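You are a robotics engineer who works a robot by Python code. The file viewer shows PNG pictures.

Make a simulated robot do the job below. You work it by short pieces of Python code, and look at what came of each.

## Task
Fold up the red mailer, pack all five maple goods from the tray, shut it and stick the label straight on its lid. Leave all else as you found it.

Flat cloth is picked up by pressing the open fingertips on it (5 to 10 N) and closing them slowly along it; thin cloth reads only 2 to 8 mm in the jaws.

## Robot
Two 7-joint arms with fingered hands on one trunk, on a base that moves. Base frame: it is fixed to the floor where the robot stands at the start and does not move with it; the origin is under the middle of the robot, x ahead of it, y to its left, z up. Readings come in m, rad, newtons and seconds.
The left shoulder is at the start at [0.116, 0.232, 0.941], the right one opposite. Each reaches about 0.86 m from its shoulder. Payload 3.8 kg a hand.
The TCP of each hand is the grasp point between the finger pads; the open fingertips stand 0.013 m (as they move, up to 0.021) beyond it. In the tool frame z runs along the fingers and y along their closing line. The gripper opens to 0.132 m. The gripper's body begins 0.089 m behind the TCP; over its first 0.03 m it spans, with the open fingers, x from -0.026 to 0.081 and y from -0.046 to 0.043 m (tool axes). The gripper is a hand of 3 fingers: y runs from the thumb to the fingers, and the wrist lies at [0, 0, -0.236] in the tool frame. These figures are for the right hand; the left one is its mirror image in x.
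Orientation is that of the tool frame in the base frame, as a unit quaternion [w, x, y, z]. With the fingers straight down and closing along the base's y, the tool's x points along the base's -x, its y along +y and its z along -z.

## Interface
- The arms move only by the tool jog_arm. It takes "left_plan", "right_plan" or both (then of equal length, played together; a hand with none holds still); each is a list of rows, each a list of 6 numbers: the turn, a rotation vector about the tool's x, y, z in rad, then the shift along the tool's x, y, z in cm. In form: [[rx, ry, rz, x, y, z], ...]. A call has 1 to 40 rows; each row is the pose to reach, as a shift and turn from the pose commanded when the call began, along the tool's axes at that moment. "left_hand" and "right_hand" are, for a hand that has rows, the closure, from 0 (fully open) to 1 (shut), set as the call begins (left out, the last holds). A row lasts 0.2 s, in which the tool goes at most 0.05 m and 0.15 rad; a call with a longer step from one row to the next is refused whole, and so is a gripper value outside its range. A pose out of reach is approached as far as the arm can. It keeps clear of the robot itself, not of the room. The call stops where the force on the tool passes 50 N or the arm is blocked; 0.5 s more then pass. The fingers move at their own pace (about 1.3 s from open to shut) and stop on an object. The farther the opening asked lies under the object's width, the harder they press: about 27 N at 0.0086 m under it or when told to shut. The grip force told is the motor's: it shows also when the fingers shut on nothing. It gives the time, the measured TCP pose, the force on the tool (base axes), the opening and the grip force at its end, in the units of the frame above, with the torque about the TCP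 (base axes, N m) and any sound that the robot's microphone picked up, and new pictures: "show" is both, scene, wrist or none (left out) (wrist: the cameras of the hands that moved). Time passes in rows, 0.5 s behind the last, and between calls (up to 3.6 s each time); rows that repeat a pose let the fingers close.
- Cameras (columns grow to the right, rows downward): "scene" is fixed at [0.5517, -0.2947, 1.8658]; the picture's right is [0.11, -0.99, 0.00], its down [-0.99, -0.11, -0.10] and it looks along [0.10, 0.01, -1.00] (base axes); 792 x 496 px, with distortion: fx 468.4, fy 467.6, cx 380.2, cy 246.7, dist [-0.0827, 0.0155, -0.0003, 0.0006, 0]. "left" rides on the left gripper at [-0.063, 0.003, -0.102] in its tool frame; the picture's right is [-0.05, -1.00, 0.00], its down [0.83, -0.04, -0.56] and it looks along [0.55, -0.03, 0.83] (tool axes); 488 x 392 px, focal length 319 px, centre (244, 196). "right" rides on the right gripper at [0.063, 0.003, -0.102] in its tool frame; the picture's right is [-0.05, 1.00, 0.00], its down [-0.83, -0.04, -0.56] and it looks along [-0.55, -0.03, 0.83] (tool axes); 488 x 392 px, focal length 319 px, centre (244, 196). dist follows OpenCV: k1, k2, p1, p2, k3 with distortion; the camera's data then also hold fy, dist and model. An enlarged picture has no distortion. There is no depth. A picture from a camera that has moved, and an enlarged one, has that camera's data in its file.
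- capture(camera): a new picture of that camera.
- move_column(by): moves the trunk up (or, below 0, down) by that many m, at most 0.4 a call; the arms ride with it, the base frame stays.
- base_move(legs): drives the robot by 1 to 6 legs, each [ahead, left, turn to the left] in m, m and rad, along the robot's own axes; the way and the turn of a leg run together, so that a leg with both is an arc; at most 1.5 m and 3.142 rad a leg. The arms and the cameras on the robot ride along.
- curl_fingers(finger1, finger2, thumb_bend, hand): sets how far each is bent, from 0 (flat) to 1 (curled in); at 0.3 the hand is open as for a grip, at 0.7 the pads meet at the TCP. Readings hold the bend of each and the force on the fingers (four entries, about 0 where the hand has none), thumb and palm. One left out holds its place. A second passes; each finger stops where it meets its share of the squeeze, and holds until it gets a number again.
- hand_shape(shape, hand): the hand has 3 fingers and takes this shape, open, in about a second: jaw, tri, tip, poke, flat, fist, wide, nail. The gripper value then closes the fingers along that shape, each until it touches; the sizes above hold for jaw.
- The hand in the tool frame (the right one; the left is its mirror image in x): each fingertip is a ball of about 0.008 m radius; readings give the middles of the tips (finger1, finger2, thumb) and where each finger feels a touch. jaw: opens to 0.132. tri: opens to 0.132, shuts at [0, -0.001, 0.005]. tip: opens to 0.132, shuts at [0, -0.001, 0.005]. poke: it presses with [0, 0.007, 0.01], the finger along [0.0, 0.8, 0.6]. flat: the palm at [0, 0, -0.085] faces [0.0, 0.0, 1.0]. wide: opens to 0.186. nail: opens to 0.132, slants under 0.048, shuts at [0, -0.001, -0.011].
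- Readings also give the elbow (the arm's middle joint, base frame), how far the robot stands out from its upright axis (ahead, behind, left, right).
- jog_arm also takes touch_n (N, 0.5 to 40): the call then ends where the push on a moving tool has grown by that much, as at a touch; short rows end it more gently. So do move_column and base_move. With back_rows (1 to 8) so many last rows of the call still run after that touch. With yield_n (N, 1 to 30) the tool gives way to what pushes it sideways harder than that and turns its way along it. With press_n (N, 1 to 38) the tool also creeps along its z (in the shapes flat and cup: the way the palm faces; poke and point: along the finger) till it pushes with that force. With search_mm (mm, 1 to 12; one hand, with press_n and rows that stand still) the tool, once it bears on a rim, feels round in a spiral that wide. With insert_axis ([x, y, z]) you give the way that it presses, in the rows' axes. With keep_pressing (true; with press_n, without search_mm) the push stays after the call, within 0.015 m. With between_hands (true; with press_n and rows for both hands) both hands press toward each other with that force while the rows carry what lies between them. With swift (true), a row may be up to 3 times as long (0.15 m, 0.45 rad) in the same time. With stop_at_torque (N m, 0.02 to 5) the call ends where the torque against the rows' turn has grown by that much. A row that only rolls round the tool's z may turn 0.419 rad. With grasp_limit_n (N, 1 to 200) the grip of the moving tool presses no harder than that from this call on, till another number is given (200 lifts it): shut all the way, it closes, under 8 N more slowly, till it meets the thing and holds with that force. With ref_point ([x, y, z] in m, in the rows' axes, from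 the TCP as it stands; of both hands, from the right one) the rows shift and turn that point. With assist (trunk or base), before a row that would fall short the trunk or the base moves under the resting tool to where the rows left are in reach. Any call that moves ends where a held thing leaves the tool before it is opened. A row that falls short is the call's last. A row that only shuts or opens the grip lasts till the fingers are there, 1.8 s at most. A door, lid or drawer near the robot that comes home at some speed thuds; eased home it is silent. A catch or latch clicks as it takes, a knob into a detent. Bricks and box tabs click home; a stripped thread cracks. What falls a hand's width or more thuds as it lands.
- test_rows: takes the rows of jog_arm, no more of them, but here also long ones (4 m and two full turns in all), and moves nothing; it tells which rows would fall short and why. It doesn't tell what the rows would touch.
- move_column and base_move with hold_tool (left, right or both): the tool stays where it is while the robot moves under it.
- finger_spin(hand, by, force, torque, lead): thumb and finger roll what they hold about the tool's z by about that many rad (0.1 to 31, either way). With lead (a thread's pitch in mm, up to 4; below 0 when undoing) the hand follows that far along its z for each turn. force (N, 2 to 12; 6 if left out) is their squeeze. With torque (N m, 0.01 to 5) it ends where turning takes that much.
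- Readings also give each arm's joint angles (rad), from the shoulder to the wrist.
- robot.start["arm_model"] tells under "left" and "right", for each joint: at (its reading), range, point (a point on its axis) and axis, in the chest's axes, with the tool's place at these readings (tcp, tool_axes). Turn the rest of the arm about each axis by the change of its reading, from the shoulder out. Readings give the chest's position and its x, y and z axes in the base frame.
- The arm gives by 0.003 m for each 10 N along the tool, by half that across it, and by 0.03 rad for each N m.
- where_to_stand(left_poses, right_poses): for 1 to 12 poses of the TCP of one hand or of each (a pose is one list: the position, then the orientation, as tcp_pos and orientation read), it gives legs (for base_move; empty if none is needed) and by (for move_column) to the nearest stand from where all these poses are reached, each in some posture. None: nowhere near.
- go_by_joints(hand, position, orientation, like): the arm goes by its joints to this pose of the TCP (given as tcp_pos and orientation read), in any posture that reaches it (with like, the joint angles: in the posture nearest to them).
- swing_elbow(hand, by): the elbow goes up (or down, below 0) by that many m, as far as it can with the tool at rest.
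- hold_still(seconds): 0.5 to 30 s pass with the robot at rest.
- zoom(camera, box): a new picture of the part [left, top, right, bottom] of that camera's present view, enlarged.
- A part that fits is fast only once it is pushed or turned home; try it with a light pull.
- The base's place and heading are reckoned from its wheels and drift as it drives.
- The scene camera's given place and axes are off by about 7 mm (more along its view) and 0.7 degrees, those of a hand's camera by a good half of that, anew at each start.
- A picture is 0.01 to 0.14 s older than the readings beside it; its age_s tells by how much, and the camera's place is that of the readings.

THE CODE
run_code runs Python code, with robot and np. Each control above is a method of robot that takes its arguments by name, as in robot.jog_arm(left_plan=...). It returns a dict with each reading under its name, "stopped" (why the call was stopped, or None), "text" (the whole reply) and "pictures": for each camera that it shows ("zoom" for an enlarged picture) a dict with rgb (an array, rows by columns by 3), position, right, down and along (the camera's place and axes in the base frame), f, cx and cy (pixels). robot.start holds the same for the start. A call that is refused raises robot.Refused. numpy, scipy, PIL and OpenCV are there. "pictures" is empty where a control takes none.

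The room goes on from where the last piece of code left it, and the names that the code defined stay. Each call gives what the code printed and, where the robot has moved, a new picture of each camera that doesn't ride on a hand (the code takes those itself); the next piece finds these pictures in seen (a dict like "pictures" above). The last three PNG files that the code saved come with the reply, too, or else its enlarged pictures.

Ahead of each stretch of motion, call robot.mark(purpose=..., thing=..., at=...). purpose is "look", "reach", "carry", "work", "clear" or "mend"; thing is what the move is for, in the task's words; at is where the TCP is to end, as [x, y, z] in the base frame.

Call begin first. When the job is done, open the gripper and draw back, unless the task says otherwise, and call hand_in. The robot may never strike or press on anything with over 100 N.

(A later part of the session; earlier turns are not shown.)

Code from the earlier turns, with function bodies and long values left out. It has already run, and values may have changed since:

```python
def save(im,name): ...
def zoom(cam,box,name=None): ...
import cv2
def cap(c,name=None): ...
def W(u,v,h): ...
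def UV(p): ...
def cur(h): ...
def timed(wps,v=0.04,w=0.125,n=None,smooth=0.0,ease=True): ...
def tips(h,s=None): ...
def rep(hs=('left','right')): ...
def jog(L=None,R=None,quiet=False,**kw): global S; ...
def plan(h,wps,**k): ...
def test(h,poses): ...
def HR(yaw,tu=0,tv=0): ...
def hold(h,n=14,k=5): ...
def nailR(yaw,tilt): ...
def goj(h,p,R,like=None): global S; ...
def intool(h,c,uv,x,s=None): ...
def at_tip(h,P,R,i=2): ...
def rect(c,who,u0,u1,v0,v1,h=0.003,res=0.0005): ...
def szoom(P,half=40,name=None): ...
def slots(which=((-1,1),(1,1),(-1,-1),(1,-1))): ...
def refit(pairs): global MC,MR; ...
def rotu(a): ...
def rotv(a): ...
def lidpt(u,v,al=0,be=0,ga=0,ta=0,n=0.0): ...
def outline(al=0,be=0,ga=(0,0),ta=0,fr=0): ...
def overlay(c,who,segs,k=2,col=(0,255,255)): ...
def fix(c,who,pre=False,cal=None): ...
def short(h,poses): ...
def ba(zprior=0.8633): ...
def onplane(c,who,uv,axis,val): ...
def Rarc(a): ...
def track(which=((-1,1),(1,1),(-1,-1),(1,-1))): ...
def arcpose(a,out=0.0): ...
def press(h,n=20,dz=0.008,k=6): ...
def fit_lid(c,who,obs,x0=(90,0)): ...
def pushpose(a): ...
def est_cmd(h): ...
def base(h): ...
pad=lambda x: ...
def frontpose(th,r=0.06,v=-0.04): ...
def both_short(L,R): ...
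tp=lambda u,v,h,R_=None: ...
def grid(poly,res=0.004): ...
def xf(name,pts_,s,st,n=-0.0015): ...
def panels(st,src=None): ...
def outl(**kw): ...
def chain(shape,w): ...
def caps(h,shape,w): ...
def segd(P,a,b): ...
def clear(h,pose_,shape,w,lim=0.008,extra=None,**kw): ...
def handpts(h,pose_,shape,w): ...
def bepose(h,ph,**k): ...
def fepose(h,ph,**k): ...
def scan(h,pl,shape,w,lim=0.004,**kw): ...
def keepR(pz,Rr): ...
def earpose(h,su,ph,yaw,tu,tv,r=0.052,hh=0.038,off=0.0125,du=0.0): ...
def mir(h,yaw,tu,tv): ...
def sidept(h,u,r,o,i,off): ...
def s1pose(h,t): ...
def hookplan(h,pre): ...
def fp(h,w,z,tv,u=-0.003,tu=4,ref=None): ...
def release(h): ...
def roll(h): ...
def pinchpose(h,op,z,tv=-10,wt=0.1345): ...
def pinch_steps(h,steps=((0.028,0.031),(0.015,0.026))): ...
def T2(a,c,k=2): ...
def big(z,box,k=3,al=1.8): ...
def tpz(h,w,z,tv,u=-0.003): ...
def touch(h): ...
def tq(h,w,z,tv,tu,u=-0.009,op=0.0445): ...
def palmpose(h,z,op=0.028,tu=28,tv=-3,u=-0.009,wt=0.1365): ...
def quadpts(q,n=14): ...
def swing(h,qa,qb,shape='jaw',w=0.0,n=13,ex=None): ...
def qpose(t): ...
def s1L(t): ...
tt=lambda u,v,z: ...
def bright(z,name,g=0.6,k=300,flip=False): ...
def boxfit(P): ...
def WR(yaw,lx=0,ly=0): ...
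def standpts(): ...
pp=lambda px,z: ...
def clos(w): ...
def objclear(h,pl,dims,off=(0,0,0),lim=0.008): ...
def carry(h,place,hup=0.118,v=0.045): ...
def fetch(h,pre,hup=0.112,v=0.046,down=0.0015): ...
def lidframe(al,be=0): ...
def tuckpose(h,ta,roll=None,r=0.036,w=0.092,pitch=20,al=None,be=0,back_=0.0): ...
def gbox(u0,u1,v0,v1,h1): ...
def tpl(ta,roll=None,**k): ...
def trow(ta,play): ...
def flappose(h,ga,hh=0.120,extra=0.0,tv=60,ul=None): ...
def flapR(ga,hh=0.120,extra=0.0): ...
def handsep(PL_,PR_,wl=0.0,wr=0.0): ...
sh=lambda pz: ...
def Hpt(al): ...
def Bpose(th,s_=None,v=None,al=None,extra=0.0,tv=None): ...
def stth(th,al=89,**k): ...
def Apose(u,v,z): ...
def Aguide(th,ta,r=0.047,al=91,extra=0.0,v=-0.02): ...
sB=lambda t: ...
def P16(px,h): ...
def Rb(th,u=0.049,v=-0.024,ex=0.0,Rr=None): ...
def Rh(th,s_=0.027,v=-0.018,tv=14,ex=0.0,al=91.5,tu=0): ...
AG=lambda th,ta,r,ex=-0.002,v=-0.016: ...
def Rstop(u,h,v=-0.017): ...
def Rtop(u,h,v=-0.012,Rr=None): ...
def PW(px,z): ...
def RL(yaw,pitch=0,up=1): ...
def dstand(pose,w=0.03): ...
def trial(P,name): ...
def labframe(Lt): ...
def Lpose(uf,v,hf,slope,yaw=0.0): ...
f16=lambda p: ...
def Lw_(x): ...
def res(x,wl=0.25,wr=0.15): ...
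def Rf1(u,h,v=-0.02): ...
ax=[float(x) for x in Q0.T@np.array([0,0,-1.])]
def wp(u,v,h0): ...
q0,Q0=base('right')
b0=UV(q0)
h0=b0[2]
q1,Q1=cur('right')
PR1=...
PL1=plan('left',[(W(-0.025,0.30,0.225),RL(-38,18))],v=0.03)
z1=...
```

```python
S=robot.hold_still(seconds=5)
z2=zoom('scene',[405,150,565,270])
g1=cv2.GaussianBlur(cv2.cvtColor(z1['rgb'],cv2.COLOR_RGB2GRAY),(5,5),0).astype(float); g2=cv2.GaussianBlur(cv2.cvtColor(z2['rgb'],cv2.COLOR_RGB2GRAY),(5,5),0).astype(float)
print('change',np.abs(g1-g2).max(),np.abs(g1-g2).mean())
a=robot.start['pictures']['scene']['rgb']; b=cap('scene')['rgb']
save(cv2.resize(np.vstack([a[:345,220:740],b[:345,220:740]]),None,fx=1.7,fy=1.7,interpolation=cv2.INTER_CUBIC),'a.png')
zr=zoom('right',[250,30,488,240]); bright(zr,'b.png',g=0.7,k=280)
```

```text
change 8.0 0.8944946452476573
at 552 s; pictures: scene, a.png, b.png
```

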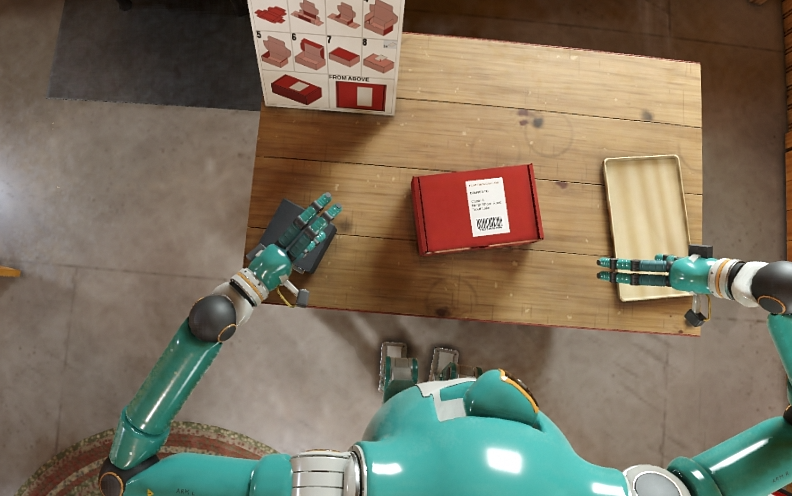

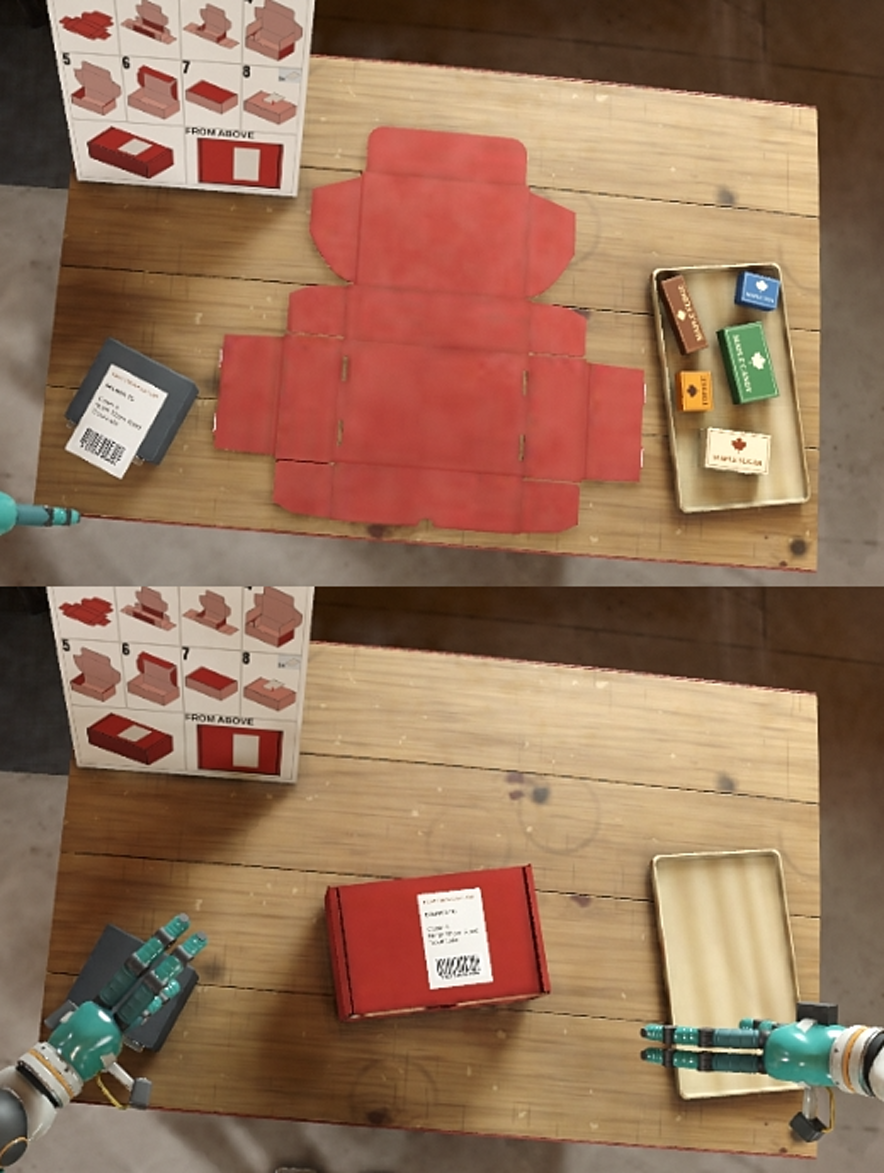

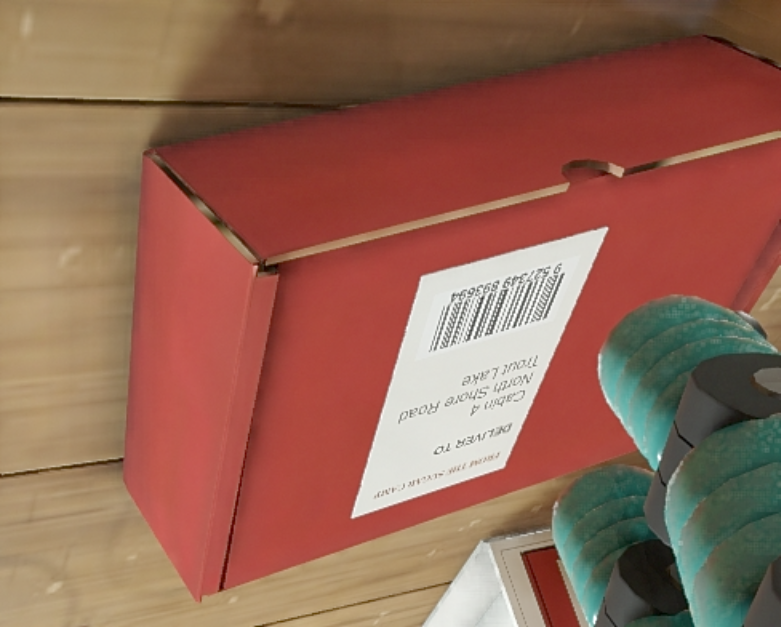

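Request:
hand_in()

```text
Handed in.
```

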